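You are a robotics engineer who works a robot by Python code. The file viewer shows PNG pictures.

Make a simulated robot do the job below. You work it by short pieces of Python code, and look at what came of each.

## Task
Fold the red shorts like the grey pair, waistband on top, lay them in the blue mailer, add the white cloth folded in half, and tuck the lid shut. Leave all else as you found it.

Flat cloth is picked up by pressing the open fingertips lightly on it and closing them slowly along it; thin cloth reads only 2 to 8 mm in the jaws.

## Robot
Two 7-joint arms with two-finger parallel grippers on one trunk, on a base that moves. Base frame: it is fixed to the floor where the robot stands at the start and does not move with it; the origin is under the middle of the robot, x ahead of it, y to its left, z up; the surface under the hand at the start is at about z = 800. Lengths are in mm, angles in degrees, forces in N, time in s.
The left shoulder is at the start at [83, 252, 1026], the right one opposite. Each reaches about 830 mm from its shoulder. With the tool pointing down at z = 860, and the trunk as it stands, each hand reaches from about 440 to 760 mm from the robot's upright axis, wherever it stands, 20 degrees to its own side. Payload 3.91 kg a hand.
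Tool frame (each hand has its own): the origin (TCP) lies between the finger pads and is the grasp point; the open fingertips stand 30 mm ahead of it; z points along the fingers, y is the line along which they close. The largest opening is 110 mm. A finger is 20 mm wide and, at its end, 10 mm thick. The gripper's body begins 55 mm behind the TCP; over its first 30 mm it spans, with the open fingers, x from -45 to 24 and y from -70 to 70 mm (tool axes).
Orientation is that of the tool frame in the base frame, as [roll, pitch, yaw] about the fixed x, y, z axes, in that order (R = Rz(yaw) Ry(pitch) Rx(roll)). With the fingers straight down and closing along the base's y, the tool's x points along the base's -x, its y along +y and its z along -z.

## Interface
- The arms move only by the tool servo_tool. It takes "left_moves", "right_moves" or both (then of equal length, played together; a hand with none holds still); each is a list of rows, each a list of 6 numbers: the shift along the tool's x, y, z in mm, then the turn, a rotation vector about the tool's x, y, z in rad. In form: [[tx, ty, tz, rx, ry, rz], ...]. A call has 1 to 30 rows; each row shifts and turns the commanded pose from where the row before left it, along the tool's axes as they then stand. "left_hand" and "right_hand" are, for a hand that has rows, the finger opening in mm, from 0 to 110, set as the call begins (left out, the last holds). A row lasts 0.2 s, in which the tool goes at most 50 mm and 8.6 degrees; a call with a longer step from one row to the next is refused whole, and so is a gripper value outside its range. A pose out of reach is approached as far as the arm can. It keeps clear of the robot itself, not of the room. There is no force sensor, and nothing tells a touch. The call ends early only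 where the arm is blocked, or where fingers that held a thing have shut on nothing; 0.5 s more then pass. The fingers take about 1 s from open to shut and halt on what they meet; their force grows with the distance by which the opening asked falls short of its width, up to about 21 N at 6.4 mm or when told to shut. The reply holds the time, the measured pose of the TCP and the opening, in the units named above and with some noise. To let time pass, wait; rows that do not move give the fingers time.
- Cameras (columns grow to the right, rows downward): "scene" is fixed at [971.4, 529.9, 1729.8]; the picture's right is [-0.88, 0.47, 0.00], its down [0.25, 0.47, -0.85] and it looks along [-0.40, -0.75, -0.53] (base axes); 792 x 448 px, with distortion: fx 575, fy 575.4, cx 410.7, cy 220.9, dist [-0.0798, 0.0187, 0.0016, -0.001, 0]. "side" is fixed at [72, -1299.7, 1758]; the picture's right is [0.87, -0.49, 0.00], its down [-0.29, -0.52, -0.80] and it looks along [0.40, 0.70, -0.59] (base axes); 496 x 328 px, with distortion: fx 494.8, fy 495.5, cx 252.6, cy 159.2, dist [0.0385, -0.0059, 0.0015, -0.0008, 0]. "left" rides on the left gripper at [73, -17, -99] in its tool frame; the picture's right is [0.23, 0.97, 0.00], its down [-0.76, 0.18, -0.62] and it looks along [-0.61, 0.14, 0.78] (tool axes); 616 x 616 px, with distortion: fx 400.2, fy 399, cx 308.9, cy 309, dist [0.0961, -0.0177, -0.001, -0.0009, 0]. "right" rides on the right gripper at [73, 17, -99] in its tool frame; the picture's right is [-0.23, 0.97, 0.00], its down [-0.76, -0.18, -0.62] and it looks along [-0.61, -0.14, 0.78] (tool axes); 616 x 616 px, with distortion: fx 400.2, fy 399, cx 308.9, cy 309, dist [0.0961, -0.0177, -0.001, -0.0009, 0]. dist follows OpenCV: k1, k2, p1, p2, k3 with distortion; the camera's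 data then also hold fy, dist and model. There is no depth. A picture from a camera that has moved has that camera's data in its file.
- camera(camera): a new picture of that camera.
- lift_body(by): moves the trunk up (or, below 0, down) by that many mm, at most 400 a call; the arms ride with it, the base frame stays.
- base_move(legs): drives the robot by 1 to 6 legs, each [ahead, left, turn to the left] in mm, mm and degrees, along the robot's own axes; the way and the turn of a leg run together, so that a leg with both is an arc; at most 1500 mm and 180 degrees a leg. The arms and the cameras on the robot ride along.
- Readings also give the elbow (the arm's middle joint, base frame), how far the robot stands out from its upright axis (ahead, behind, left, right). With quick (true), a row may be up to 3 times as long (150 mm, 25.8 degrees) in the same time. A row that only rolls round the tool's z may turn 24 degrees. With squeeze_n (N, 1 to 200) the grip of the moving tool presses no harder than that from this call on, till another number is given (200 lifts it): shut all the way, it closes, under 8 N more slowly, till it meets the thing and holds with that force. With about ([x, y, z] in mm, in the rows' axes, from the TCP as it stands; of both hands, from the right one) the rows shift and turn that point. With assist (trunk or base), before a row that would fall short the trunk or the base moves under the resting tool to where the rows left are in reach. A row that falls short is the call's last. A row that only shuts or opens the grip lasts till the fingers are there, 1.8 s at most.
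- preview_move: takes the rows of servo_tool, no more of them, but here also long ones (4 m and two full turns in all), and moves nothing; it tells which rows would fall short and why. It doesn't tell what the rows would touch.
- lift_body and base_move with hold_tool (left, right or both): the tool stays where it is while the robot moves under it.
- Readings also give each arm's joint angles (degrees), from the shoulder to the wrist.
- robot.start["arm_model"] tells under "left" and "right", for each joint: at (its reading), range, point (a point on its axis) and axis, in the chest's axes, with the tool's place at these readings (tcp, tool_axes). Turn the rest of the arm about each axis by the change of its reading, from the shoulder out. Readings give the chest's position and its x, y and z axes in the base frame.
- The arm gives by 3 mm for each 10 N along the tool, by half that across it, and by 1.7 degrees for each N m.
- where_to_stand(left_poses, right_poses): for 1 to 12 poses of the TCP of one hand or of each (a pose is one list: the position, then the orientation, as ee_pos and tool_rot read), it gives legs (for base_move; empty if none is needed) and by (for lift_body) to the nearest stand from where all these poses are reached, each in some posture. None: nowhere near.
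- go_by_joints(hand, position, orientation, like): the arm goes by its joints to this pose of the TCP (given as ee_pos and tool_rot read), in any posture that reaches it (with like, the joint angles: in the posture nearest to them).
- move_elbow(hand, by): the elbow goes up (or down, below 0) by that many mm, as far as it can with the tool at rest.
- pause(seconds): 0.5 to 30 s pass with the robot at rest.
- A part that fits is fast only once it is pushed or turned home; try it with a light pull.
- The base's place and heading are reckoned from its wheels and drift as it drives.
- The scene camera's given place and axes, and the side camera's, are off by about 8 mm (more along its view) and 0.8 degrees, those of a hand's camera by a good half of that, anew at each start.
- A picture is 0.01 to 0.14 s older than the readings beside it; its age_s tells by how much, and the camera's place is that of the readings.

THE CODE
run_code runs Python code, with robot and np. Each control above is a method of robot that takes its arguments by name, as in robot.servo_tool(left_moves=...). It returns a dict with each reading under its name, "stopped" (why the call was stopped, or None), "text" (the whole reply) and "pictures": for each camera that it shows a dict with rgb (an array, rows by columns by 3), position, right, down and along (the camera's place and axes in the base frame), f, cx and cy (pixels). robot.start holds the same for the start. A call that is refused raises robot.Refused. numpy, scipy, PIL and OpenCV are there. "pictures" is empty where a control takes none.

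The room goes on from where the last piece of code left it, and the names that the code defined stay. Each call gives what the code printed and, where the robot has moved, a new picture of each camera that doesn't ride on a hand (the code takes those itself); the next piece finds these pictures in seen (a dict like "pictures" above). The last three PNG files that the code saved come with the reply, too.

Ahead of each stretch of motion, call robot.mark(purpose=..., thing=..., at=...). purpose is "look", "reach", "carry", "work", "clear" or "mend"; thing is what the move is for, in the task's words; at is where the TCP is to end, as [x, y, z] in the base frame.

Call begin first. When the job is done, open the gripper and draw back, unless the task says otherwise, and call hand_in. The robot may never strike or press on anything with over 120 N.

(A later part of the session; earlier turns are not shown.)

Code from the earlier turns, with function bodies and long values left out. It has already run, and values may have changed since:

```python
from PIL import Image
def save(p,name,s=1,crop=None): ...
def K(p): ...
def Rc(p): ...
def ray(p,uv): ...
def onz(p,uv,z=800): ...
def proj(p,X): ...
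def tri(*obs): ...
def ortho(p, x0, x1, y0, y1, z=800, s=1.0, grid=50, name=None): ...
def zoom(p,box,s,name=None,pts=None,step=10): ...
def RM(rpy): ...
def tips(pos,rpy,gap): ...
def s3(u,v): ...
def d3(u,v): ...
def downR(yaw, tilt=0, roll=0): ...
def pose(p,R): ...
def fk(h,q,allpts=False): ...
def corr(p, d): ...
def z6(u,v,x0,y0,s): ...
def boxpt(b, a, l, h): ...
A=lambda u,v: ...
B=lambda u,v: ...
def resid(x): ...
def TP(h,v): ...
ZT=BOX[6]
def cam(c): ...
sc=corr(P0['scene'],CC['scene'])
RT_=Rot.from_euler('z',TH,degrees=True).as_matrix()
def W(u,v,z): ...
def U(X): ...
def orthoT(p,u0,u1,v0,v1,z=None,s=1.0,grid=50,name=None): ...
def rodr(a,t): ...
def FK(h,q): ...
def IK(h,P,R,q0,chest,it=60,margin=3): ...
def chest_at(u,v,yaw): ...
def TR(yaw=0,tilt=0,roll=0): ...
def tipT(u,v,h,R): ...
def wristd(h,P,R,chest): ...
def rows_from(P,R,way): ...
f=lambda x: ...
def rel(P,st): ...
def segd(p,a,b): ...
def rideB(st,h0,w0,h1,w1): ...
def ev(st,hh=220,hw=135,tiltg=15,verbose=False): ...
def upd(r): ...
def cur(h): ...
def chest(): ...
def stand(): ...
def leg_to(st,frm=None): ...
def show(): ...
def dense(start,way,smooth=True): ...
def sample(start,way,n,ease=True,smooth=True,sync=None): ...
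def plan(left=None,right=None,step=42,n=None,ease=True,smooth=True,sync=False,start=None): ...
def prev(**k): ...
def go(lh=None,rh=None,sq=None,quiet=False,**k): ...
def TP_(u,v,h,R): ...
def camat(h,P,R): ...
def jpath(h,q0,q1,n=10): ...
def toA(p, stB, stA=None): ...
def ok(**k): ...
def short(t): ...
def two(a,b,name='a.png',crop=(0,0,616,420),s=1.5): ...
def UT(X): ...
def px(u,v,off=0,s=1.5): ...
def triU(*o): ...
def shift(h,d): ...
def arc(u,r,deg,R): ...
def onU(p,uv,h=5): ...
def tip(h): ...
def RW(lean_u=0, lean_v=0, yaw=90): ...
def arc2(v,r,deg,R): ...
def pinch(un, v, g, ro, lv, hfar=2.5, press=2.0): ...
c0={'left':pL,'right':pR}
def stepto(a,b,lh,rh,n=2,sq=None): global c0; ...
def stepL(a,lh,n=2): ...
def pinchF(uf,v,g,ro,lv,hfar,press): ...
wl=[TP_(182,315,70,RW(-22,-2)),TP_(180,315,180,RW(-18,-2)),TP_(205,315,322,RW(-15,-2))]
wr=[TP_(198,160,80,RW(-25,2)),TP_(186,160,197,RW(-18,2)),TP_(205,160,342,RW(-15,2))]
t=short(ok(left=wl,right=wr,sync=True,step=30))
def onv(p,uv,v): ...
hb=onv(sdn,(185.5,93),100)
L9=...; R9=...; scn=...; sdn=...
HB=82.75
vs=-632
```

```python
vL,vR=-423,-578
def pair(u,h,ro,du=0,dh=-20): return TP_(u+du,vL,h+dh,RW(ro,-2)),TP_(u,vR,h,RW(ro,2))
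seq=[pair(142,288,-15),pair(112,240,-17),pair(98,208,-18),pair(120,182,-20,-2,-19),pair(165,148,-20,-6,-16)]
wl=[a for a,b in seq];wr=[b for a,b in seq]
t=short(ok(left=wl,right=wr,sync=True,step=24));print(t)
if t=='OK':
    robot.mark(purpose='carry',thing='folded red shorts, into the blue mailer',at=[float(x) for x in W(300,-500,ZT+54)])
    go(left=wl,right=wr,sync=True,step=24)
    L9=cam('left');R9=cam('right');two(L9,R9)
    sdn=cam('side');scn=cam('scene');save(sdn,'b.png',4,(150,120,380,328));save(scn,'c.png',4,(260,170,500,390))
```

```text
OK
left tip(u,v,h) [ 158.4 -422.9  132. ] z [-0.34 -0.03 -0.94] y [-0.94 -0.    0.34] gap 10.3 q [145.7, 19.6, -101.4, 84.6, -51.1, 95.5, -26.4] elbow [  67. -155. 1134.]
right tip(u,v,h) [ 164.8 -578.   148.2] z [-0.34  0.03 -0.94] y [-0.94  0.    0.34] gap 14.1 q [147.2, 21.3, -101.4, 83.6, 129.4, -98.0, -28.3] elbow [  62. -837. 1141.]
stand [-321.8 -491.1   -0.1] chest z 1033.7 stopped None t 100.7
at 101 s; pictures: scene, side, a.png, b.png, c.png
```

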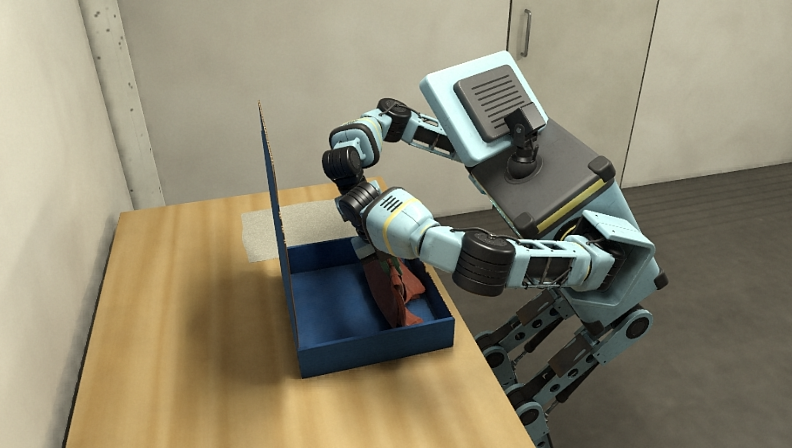

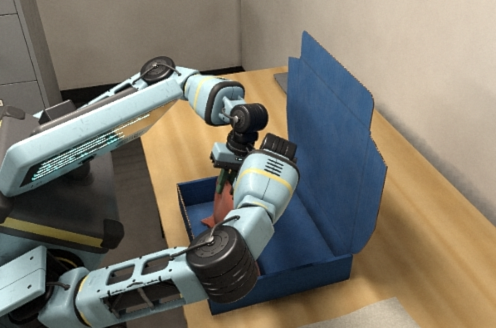

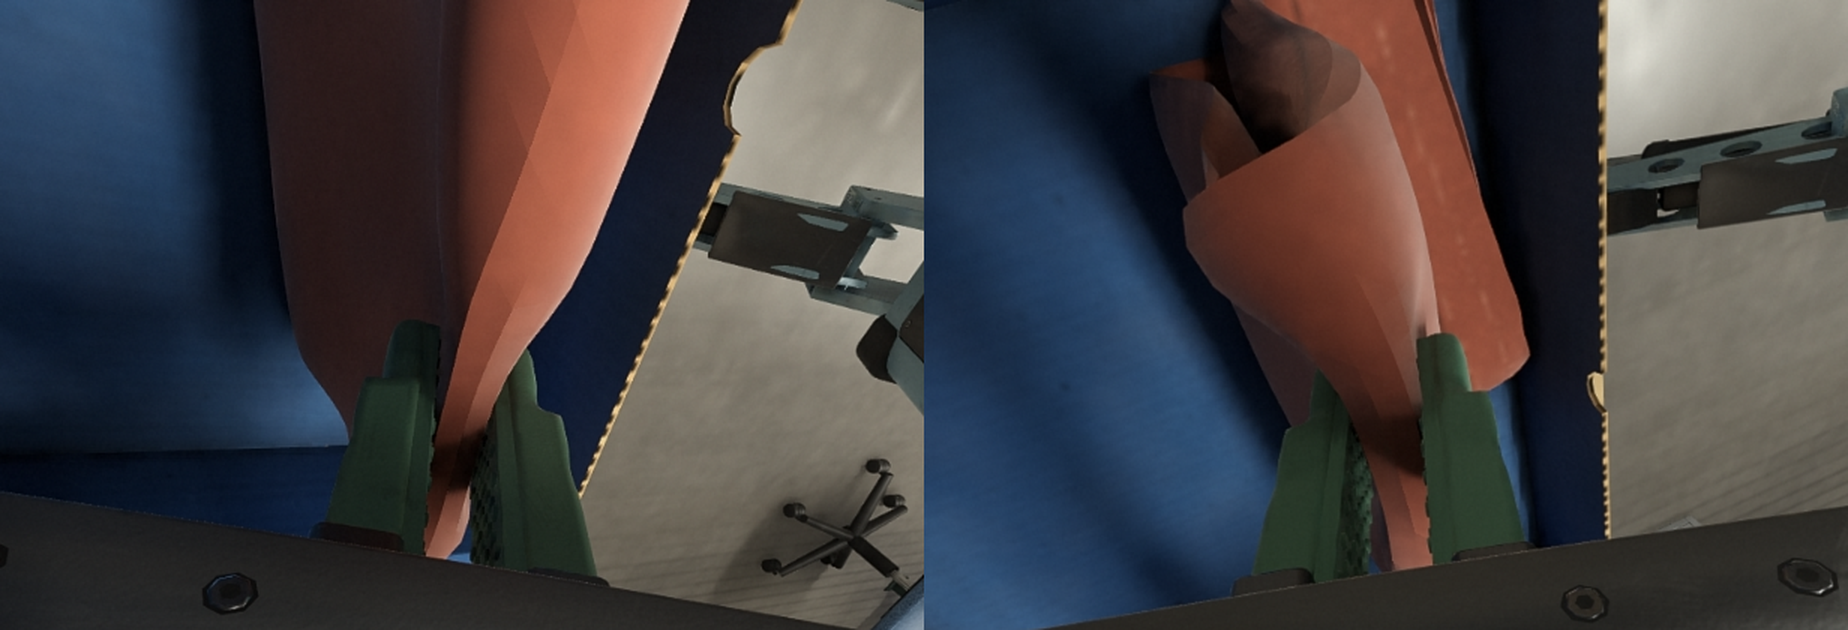

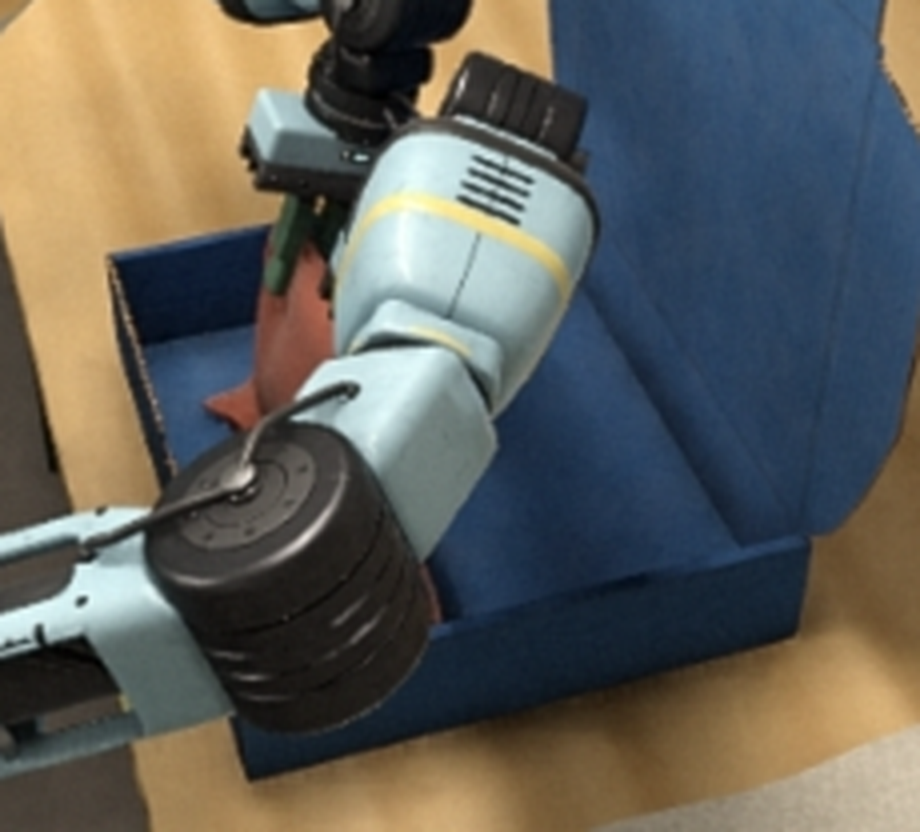

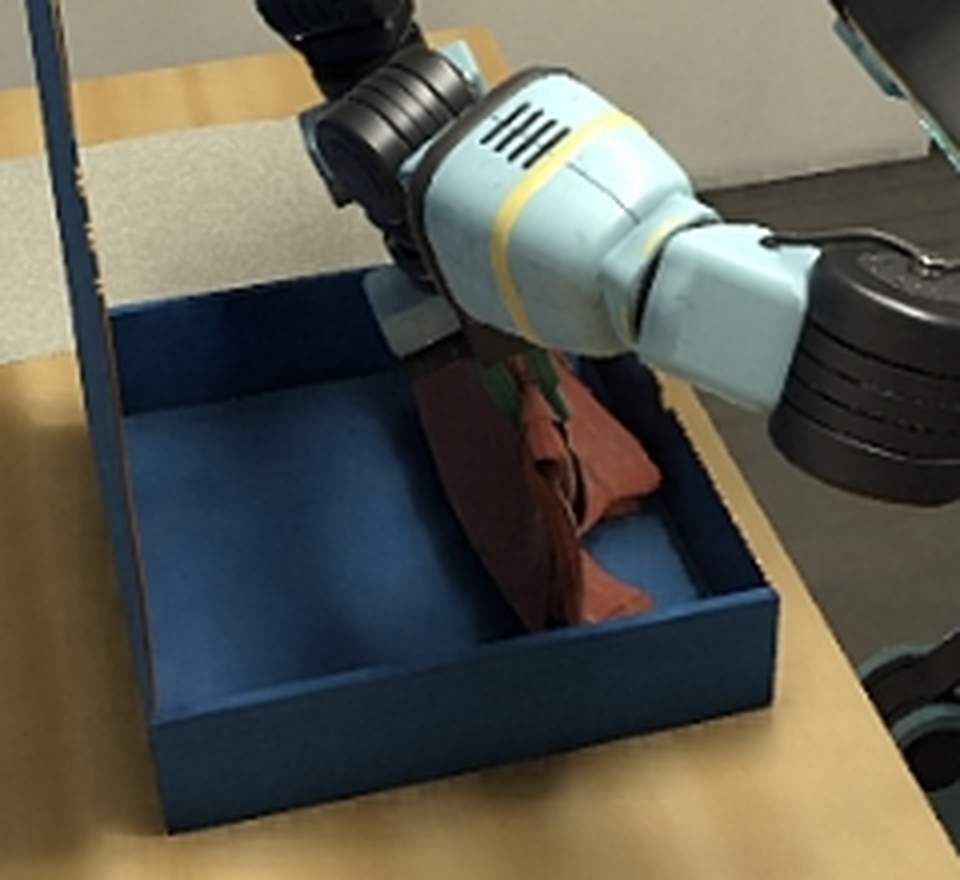

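```python
seq=[pair(235,100,-14,-12,-10),pair(290,50,-5,-17,-4),pair(308,27,0,-20,-1)]
wl=[a for a,b in seq];wr=[b for a,b in seq]
t=short(ok(left=wl,right=wr,sync=True,step=24));print(t)
if t=='OK':
    go(left=wl,right=wr,sync=True,step=24)
    L9=cam('left');R9=cam('right');two(L9,R9)
    sdn=cam('side');scn=cam('scene');save(sdn,'b.png',4,(150,120,380,328));save(scn,'c.png',4,(260,170,500,390))
```

```text
OK
left tip(u,v,h) [ 287.7 -423.5   26.5] z [-0.   -0.04 -1.  ] y [-1. -0.  0.] gap 10.1 q [137.6, 14.3, -108.6, 72.1, -71.6, 77.9, -36.1] elbow [  86. -185. 1087.]
right tip(u,v,h) [ 306.8 -576.7   27.8] z [-0.    0.04 -1.  ] y [-1. -0. -0.] gap 13.6 q [136.7, 14.5, -108.3, 67.3, 108.4, -79.2, -40.8] elbow [  87. -799. 1082.]
stand [-321.8 -491.1   -0.1] chest z 1033.3 stopped None t 103.6
at 104 s; pictures: scene, side, a.png, b.png, c.png
```

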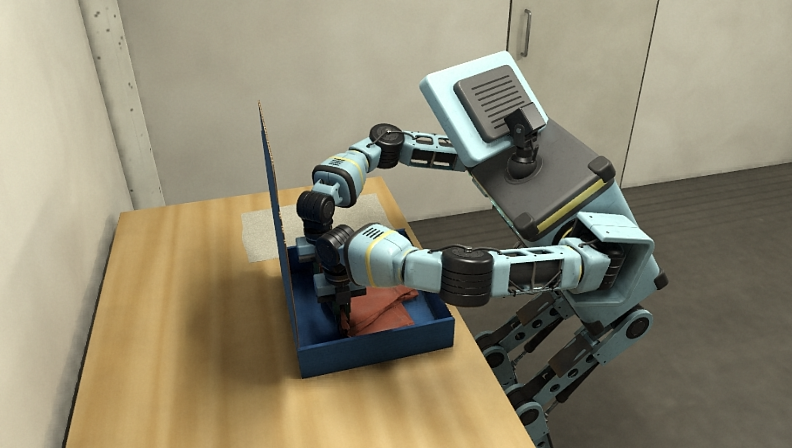

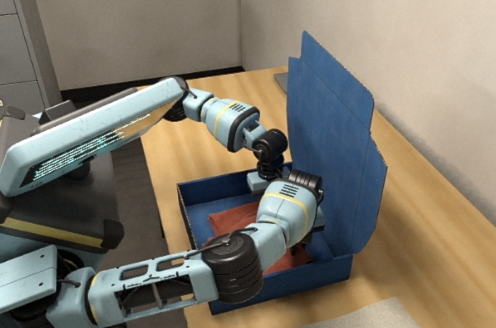

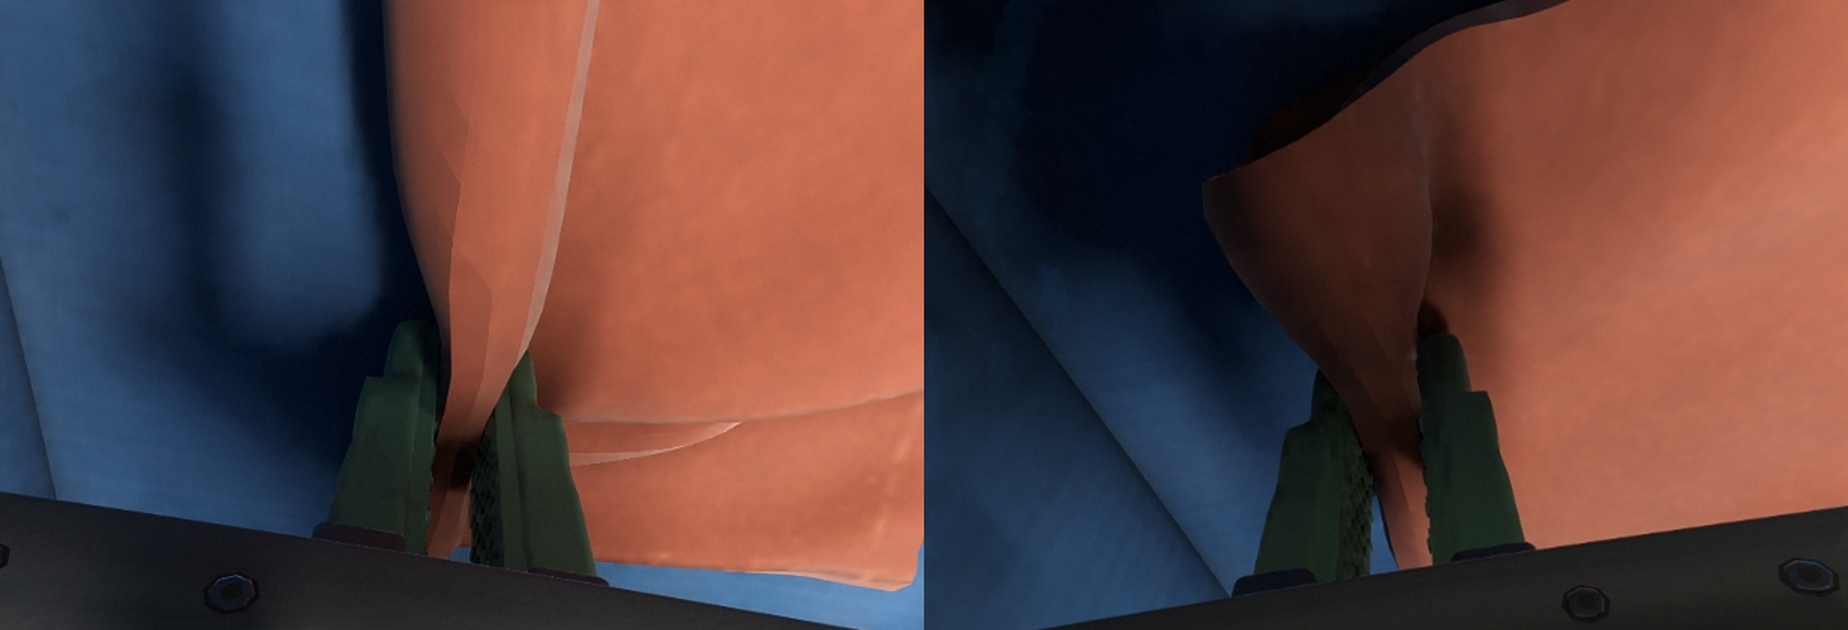

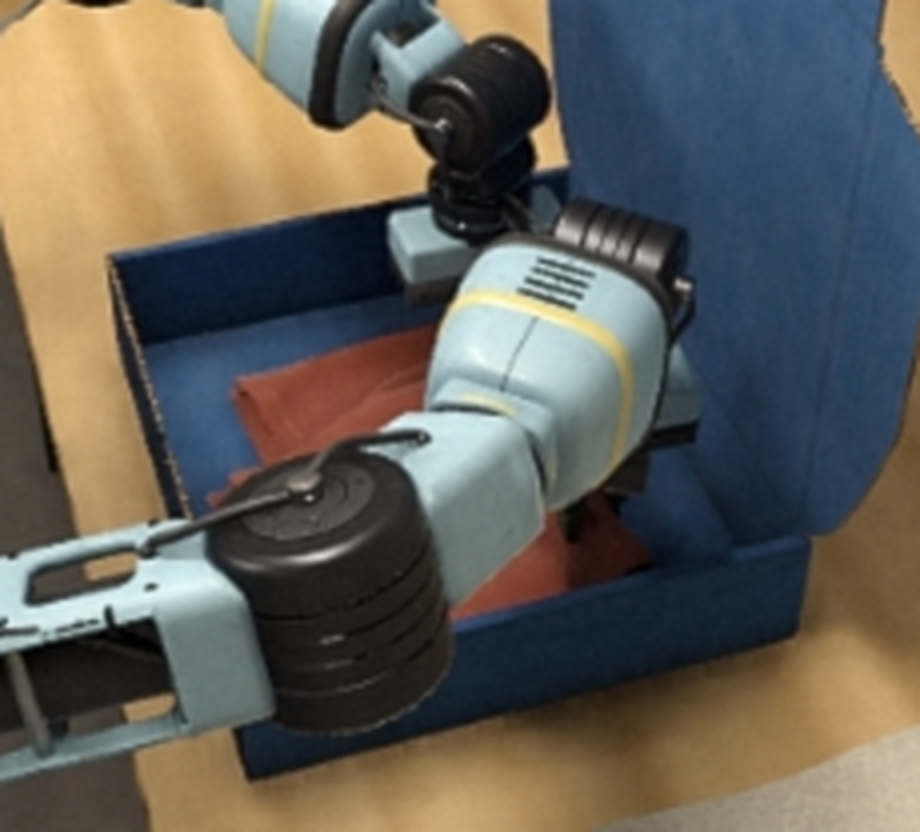

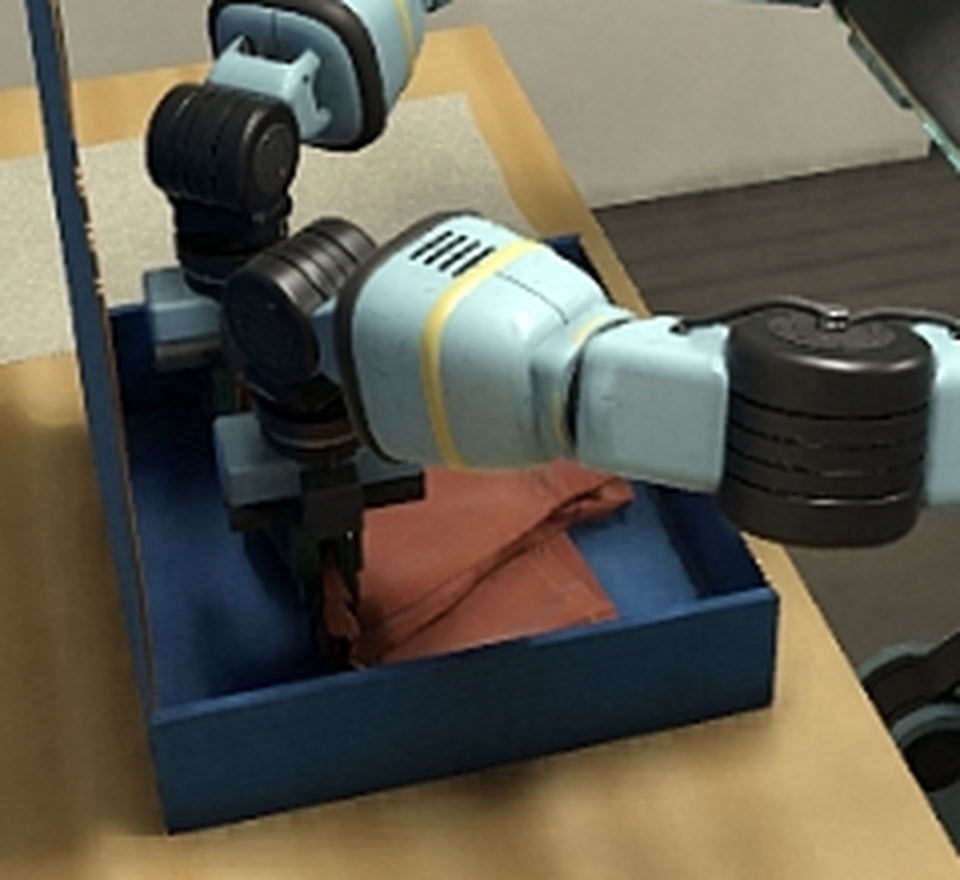

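```python
scn=cam('scene');print('waist corner',onU(scn,(418,293.5),12),'hem corner',onU(scn,(414,323),10))
robot.mark(purpose='clear',thing='folded red shorts',at=[float(x) for x in W(290,-500,ZT+140)])
a=[TP_(296,vL,32,RW(4,-2))];b=[TP_(314,vR,32,RW(4,2))]
a2=[TP_(306,vL,65,RW(8,-2)),TP_(290,vL,115,RW(8,-2))];b2=[TP_(322,vR,65,RW(8,2)),TP_(300,vR,115,RW(8,2))]
t=short(ok(left=a+a2,right=b+b2,sync=True,step=24));print(t)
if t=='OK':
    go(left=a,right=b,n=3,lh=64,rh=60,quiet=True);go(left=a2,right=b2,sync=True,step=28)
    L9=cam('left');R9=cam('right');two(L9,R9)
    sdn=cam('side');scn=cam('scene');save(sdn,'b.png',4,(150,120,380,328));save(scn,'c.png',4,(260,170,500,390))
```

```text
waist corner [  74.9 -496.8   12. ] hem corner [ 116.7 -395.6   10. ]
OK
left tip(u,v,h) [ 289.5 -423.7  115.3] z [ 0.14 -0.03 -0.99] y [-0.99 -0.   -0.14] gap 63.8 q [146.6, 16.5, -105.4, 77.6, -73.3, 80.4, -31.9] elbow [  69. -172. 1136.]
right tip(u,v,h) [ 299.2 -578.6  115.3] z [ 0.14  0.03 -0.99] y [-0.99 -0.   -0.14] gap 59.8 q [146.6, 18.3, -106.2, 76.8, 106.7, -80.4, -34.8] elbow [  68. -820. 1135.]
stand [-321.8 -491.1   -0.1] chest z 1032.5 stopped None t 106.2
at 106 s; pictures: scene, side, a.png, b.png, c.png
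```

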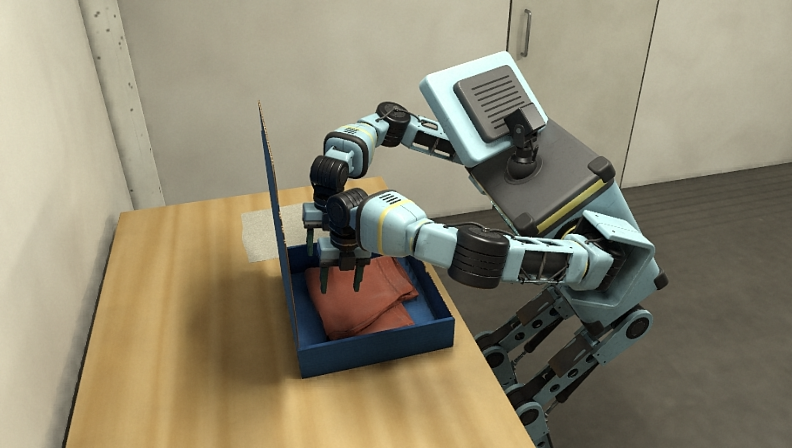

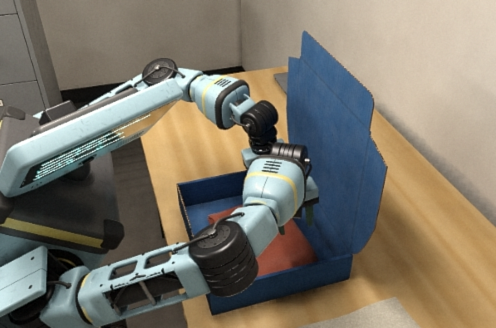

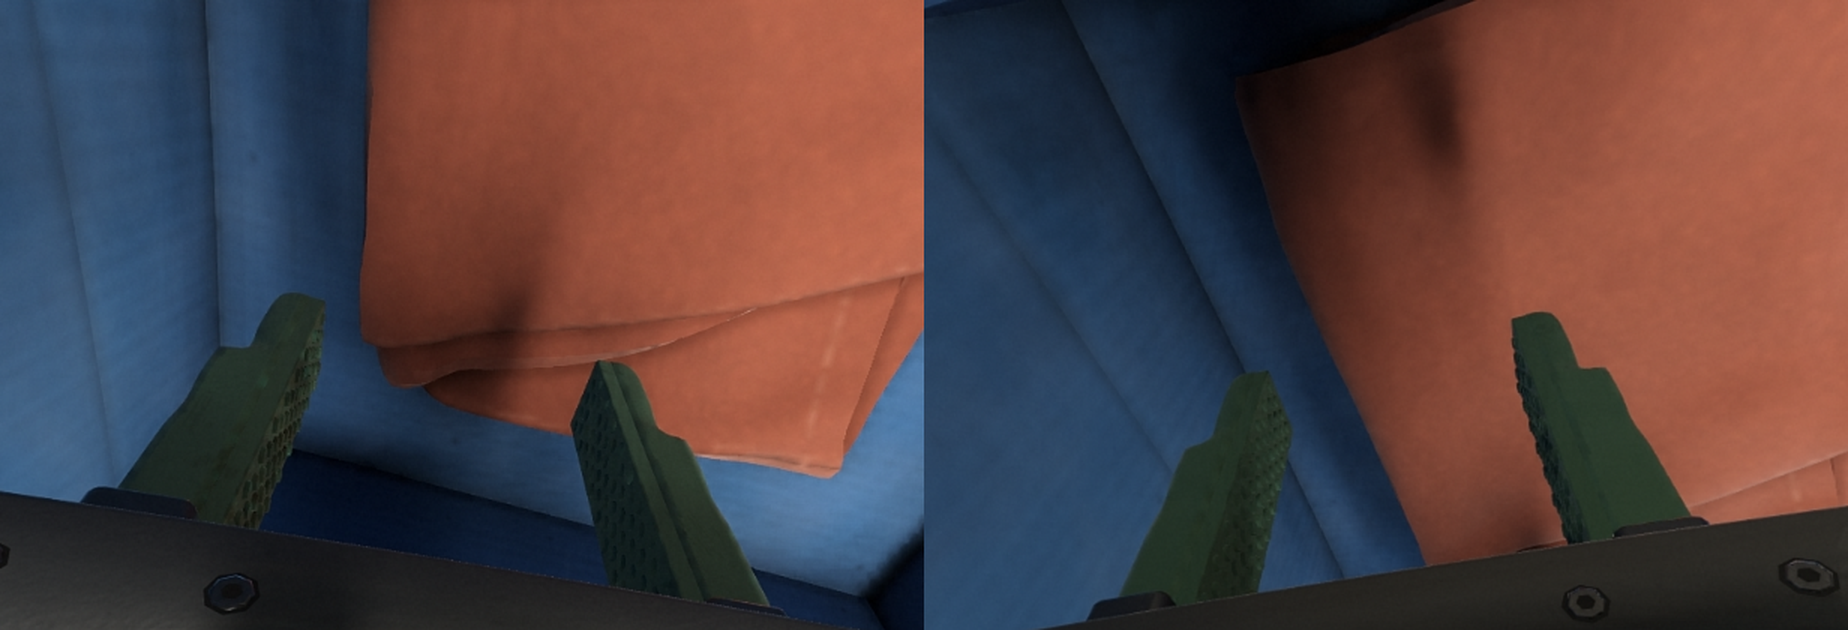

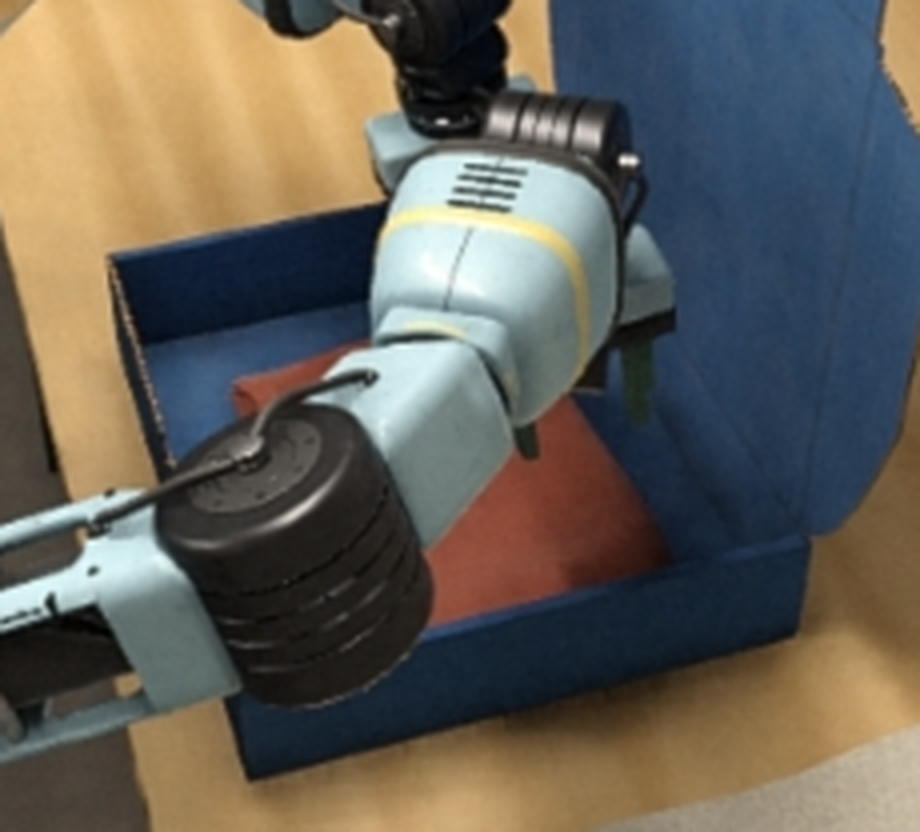

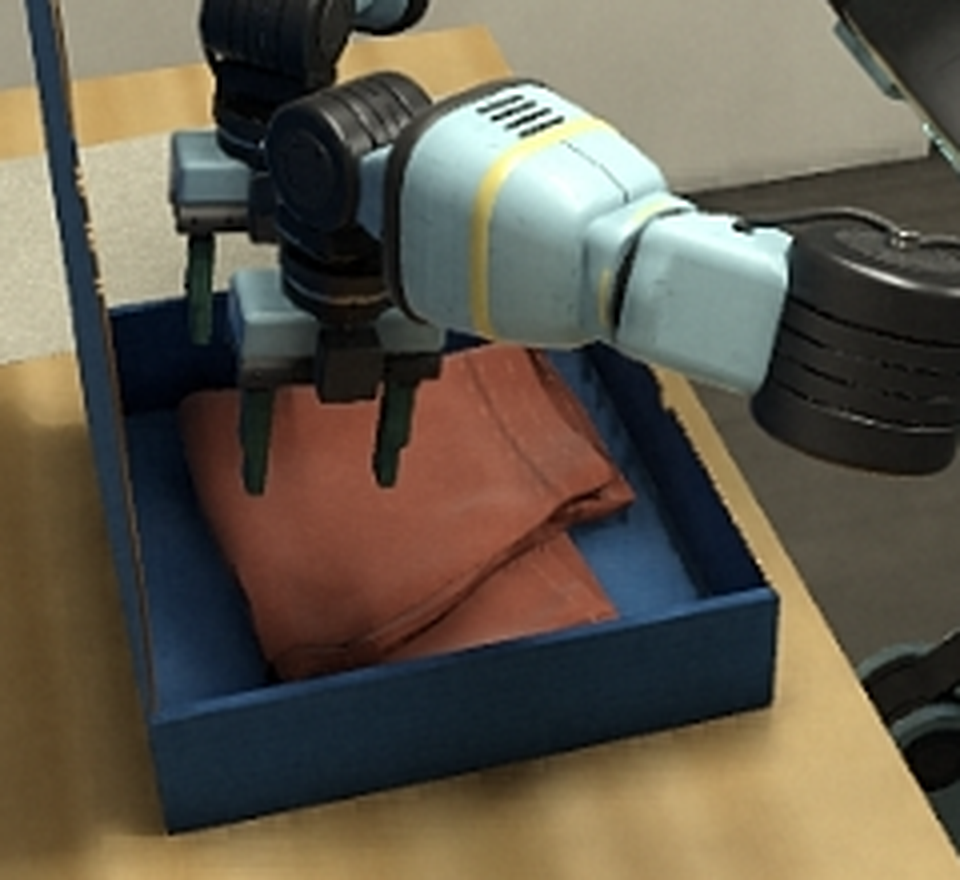

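```python
a=orthoT(L9,40,420,-700,-280,s=2,grid=20,z=ZT+16);b=orthoT(R9,40,420,-700,-280,s=2,grid=20,z=ZT+16)
Image.fromarray(np.hstack([a,b])).save('c.png')
stH=(-322,-905,0)
hL=TP_(262,-905+95,125,RW(0,-2));hR=TP_(262,-905-95,125,RW(0,2))
robot.mark(purpose='reach',thing='white cloth',at=[float(x) for x in W(270,-905,ZT+33)])
go(left=[toA(hL,stH)],right=[toA(hR,stH)],lh=50,rh=50)
r=upd(robot.base_move(legs=[leg_to((stH[0],stH[1]-10,0))]));show()
L10=cam('left');R10=cam('right');two(L10,R10)
scn=cam('scene')
a=orthoT(L10,0,560,-1100,-660,s=1.4,grid=50,z=ZT+4);b=orthoT(R10,0,560,-1100,-660,s=1.4,grid=50,z=ZT+4);c=orthoT(sc,0,560,-1100,-660,s=1.4,grid=50,z=ZT+4)
Image.fromarray(np.hstack([a,b,c])).save('b.png')
```

```text
left tip(u,v,h) [ 261.9 -396.9  124.8] z [ 0.   -0.03 -1.  ] y [-1.    0.01 -0.  ] gap 49.9 q [146.6, 20.3, -104.0, 78.7, -67.5, 86.7, -34.8] elbow [  64. -152. 1137.]
right tip(u,v,h) [ 262.7 -587.   125.1] z [ 0.01  0.04 -1.  ] y [-1.    0.   -0.01] gap 49.9 q [147.4, 20.3, -105.2, 78.8, 113.2, -85.9, -34.7] elbow [  64. -832. 1141.]
stand [-321.8 -491.1   -0.1] chest z 1033.9 stopped None t 107.0
left tip(u,v,h) [ 265.7 -813.8  124.8] z [ 0.   -0.03 -1.  ] y [-1.    0.01 -0.  ] gap 49.9 q [146.6, 20.2, -104.0, 78.5, -67.5, 86.7, -34.9] elbow [  69. -568. 1137.]
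right tip(u,v,h) [  265.3 -1003.6   124.8] z [ 0.    0.04 -1.  ] y [-1.  0. -0.] gap 49.9 q [147.3, 20.3, -105.2, 78.8, 113.3, -85.9, -34.7] elbow [   66. -1247.  1141.]
stand [-316.  -909.6   -0.1] chest z 1034.0 stopped None t 111.0
at 111 s; pictures: scene, side, c.png, a.png, b.png
```

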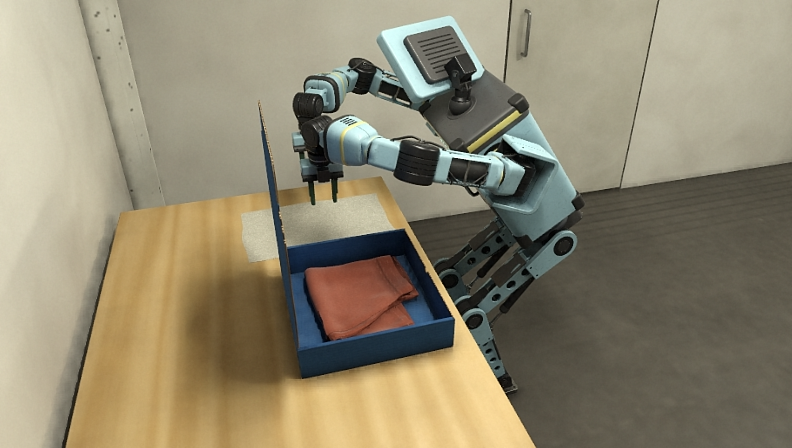

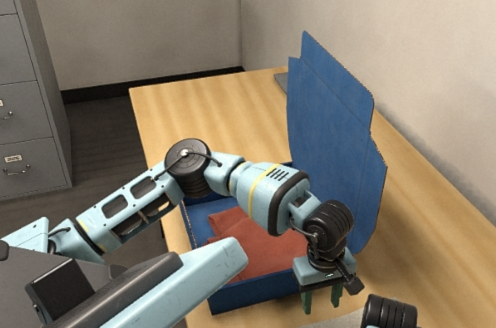

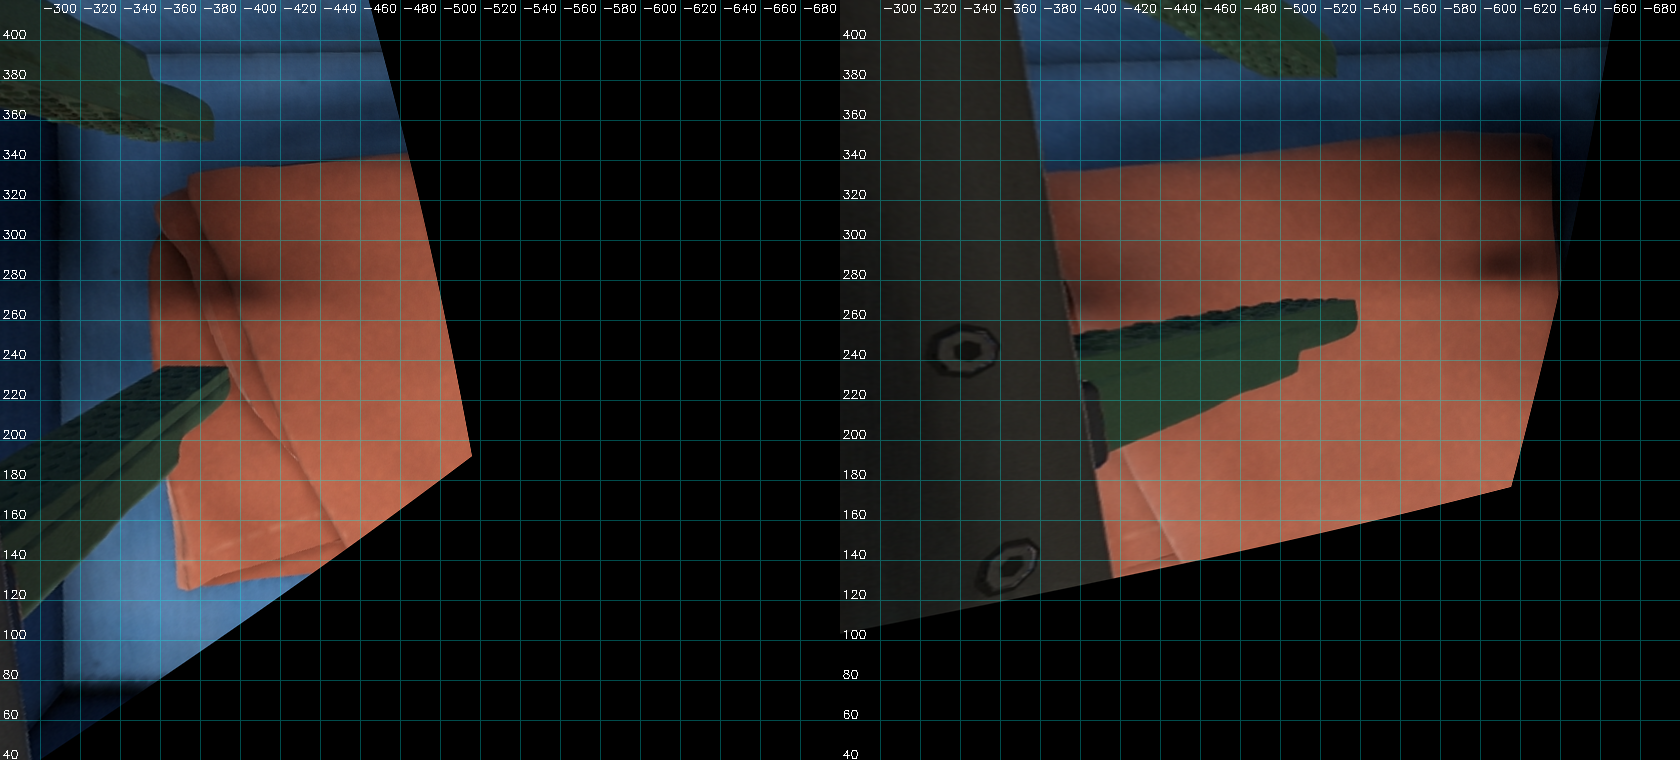

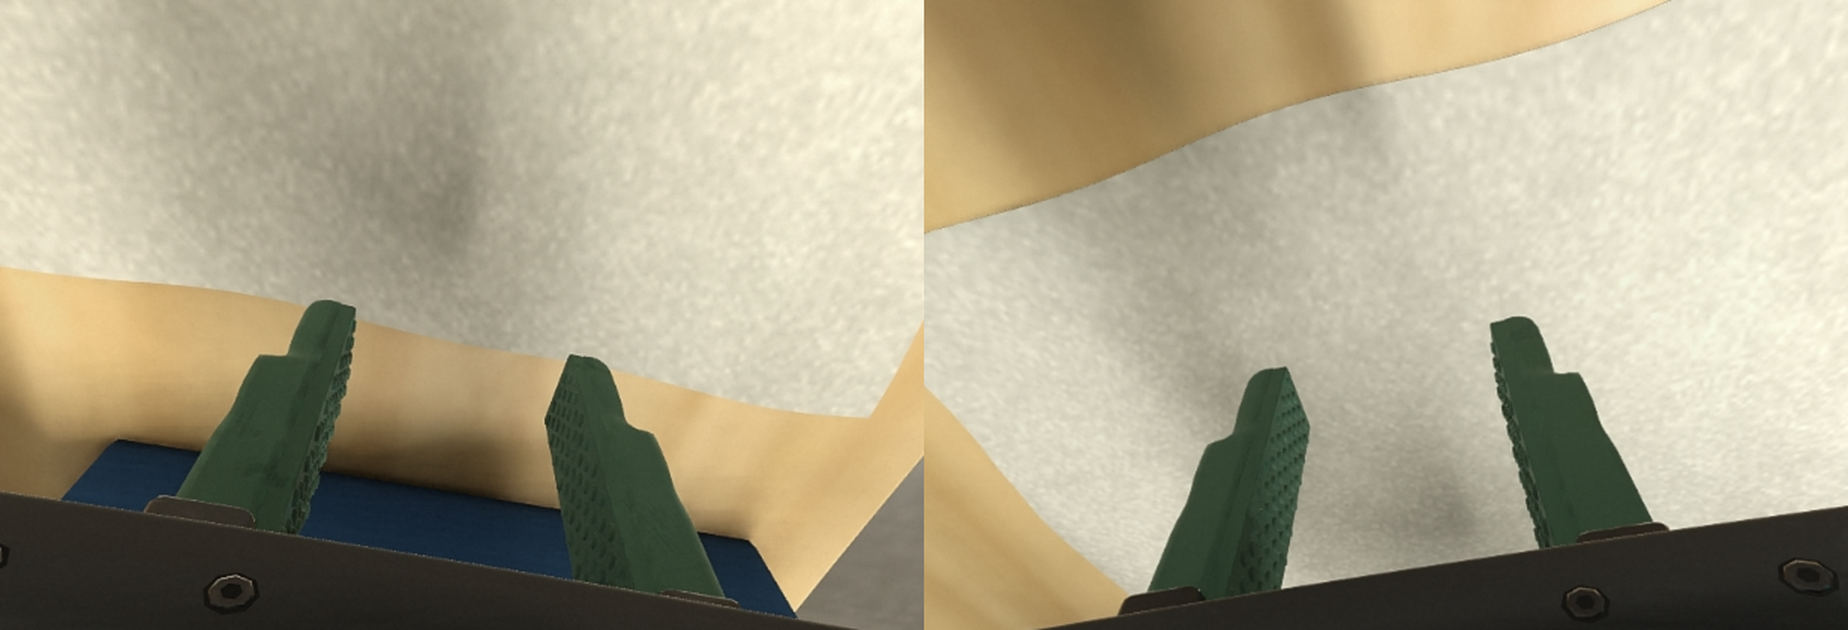

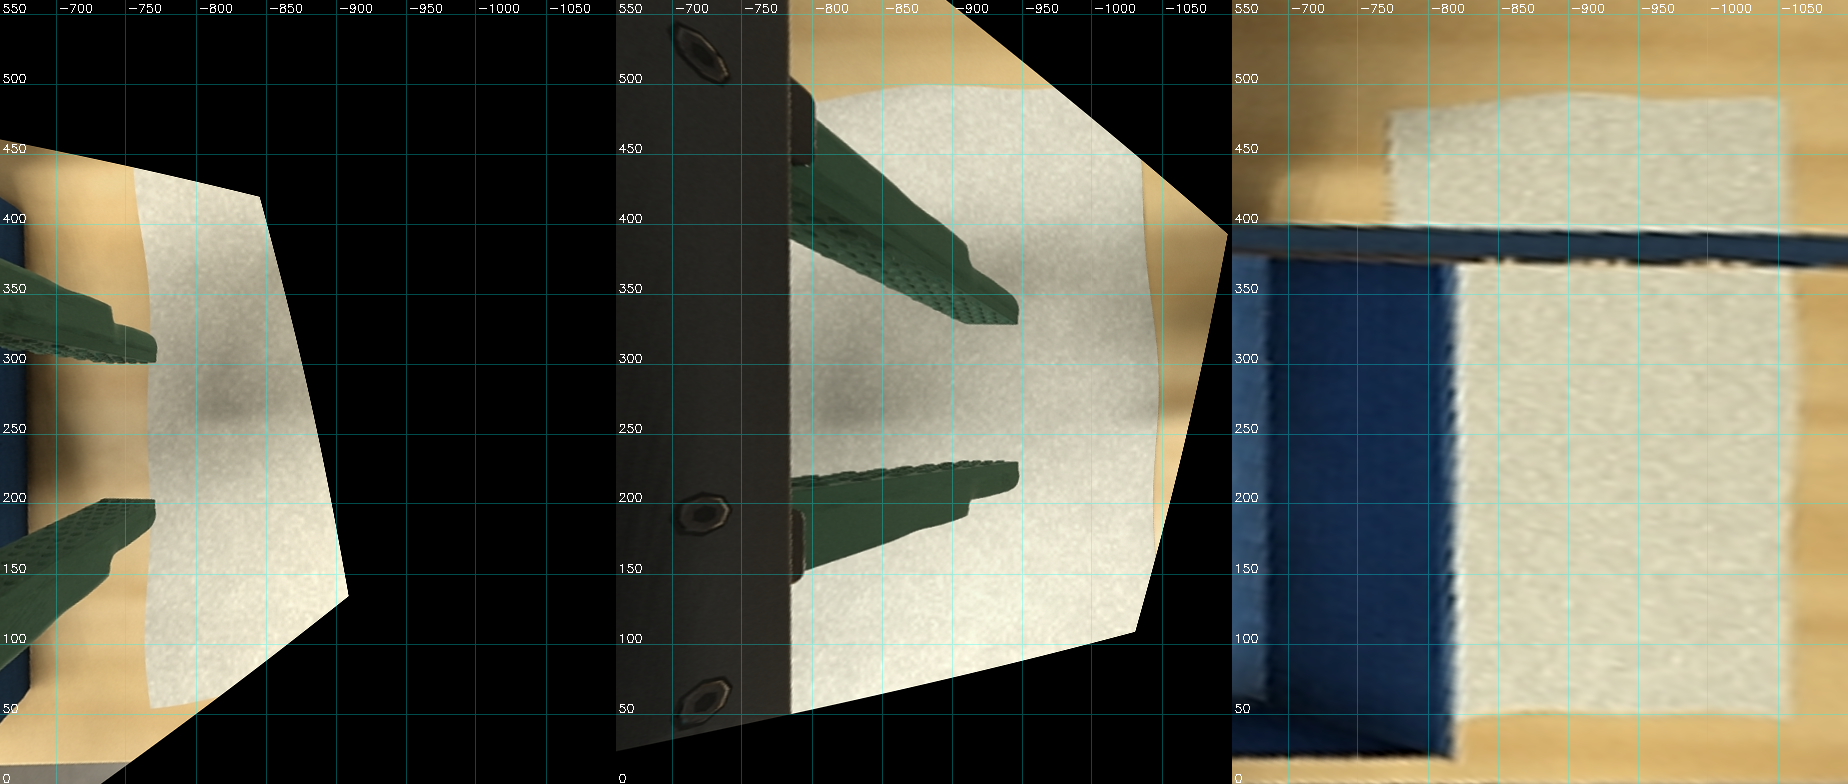

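```python
R0=RW(0,0)
pL=TP_(272.5,-810,-0.5,R0);pR=TP_(275.5,-1001,2.3,R0)
go(left=[TP_(272.5,-810,25,R0),pL],right=[TP_(275.5,-1001,27,R0),pR],sync=True,step=26)
c0={'left':pL,'right':pR}
L10=cam('left');R10=cam('right');two(L10,R10)
```

```text
left tip(u,v,h) [ 272.2 -809.8    0.9] z [ 0. -0. -1.] y [-1. -0. -0.] gap 49.7 q [136.3, 19.3, -109.5, 80.2, -76.1, 76.8, -32.6] elbow [  86. -571. 1079.]
right tip(u,v,h) [  275.9 -1000.2     3. ] z [ 0. -0. -1.] y [-1.  0. -0.] gap 49.9 q [137.4, 17.9, -111.2, 78.6, 105.7, -75.9, -33.5] elbow [   86. -1235.  1084.]
stand [-316.  -909.5   -0.1] chest z 1033.7 stopped None t 112.6
at 113 s; pictures: scene, side, a.png
```

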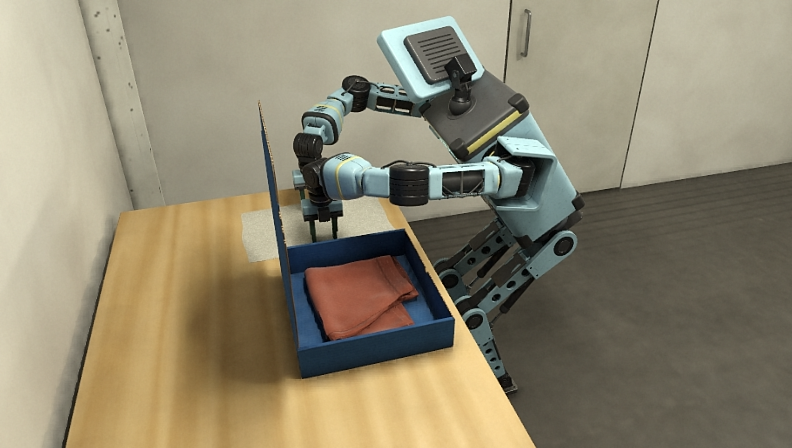

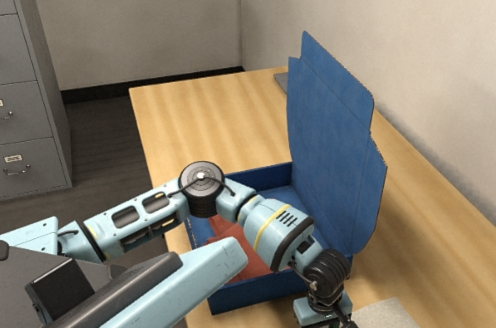

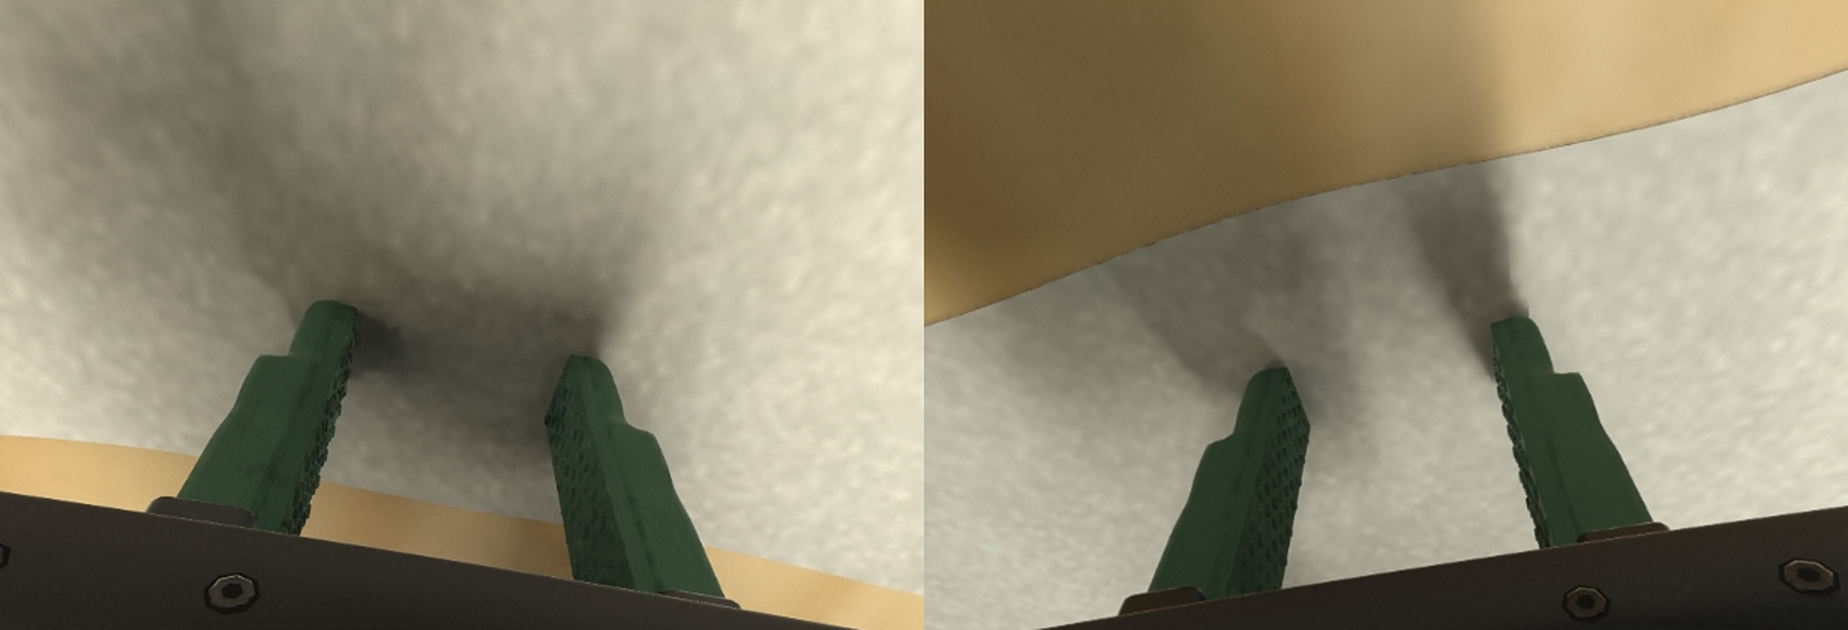

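```python
pL=TP_(272.5,-810,-1.2,R0);pR=TP_(275.5,-1001,0.5,R0)
stepto(pL,pR,50,50,n=1)
stepto(pL,pR,0,0,n=5,sq=12)
L10=cam('left');R10=cam('right');two(L10,R10)
```

```text
cmd [ 272.5 -810.    -1.2] [  275.5 -1001.      0.5] is [ 272.2 -809.9    0.9] [  275.9 -1000.3     2.9] 49.7 49.9 None
cmd [ 272.5 -810.    -1.2] [  275.5 -1001.      0.5] is [ 272.3 -810.     0.9] [ 275.2 -999.9    3.1] 2.0 2.2 None
at 116 s; pictures: scene, side, a.png
```

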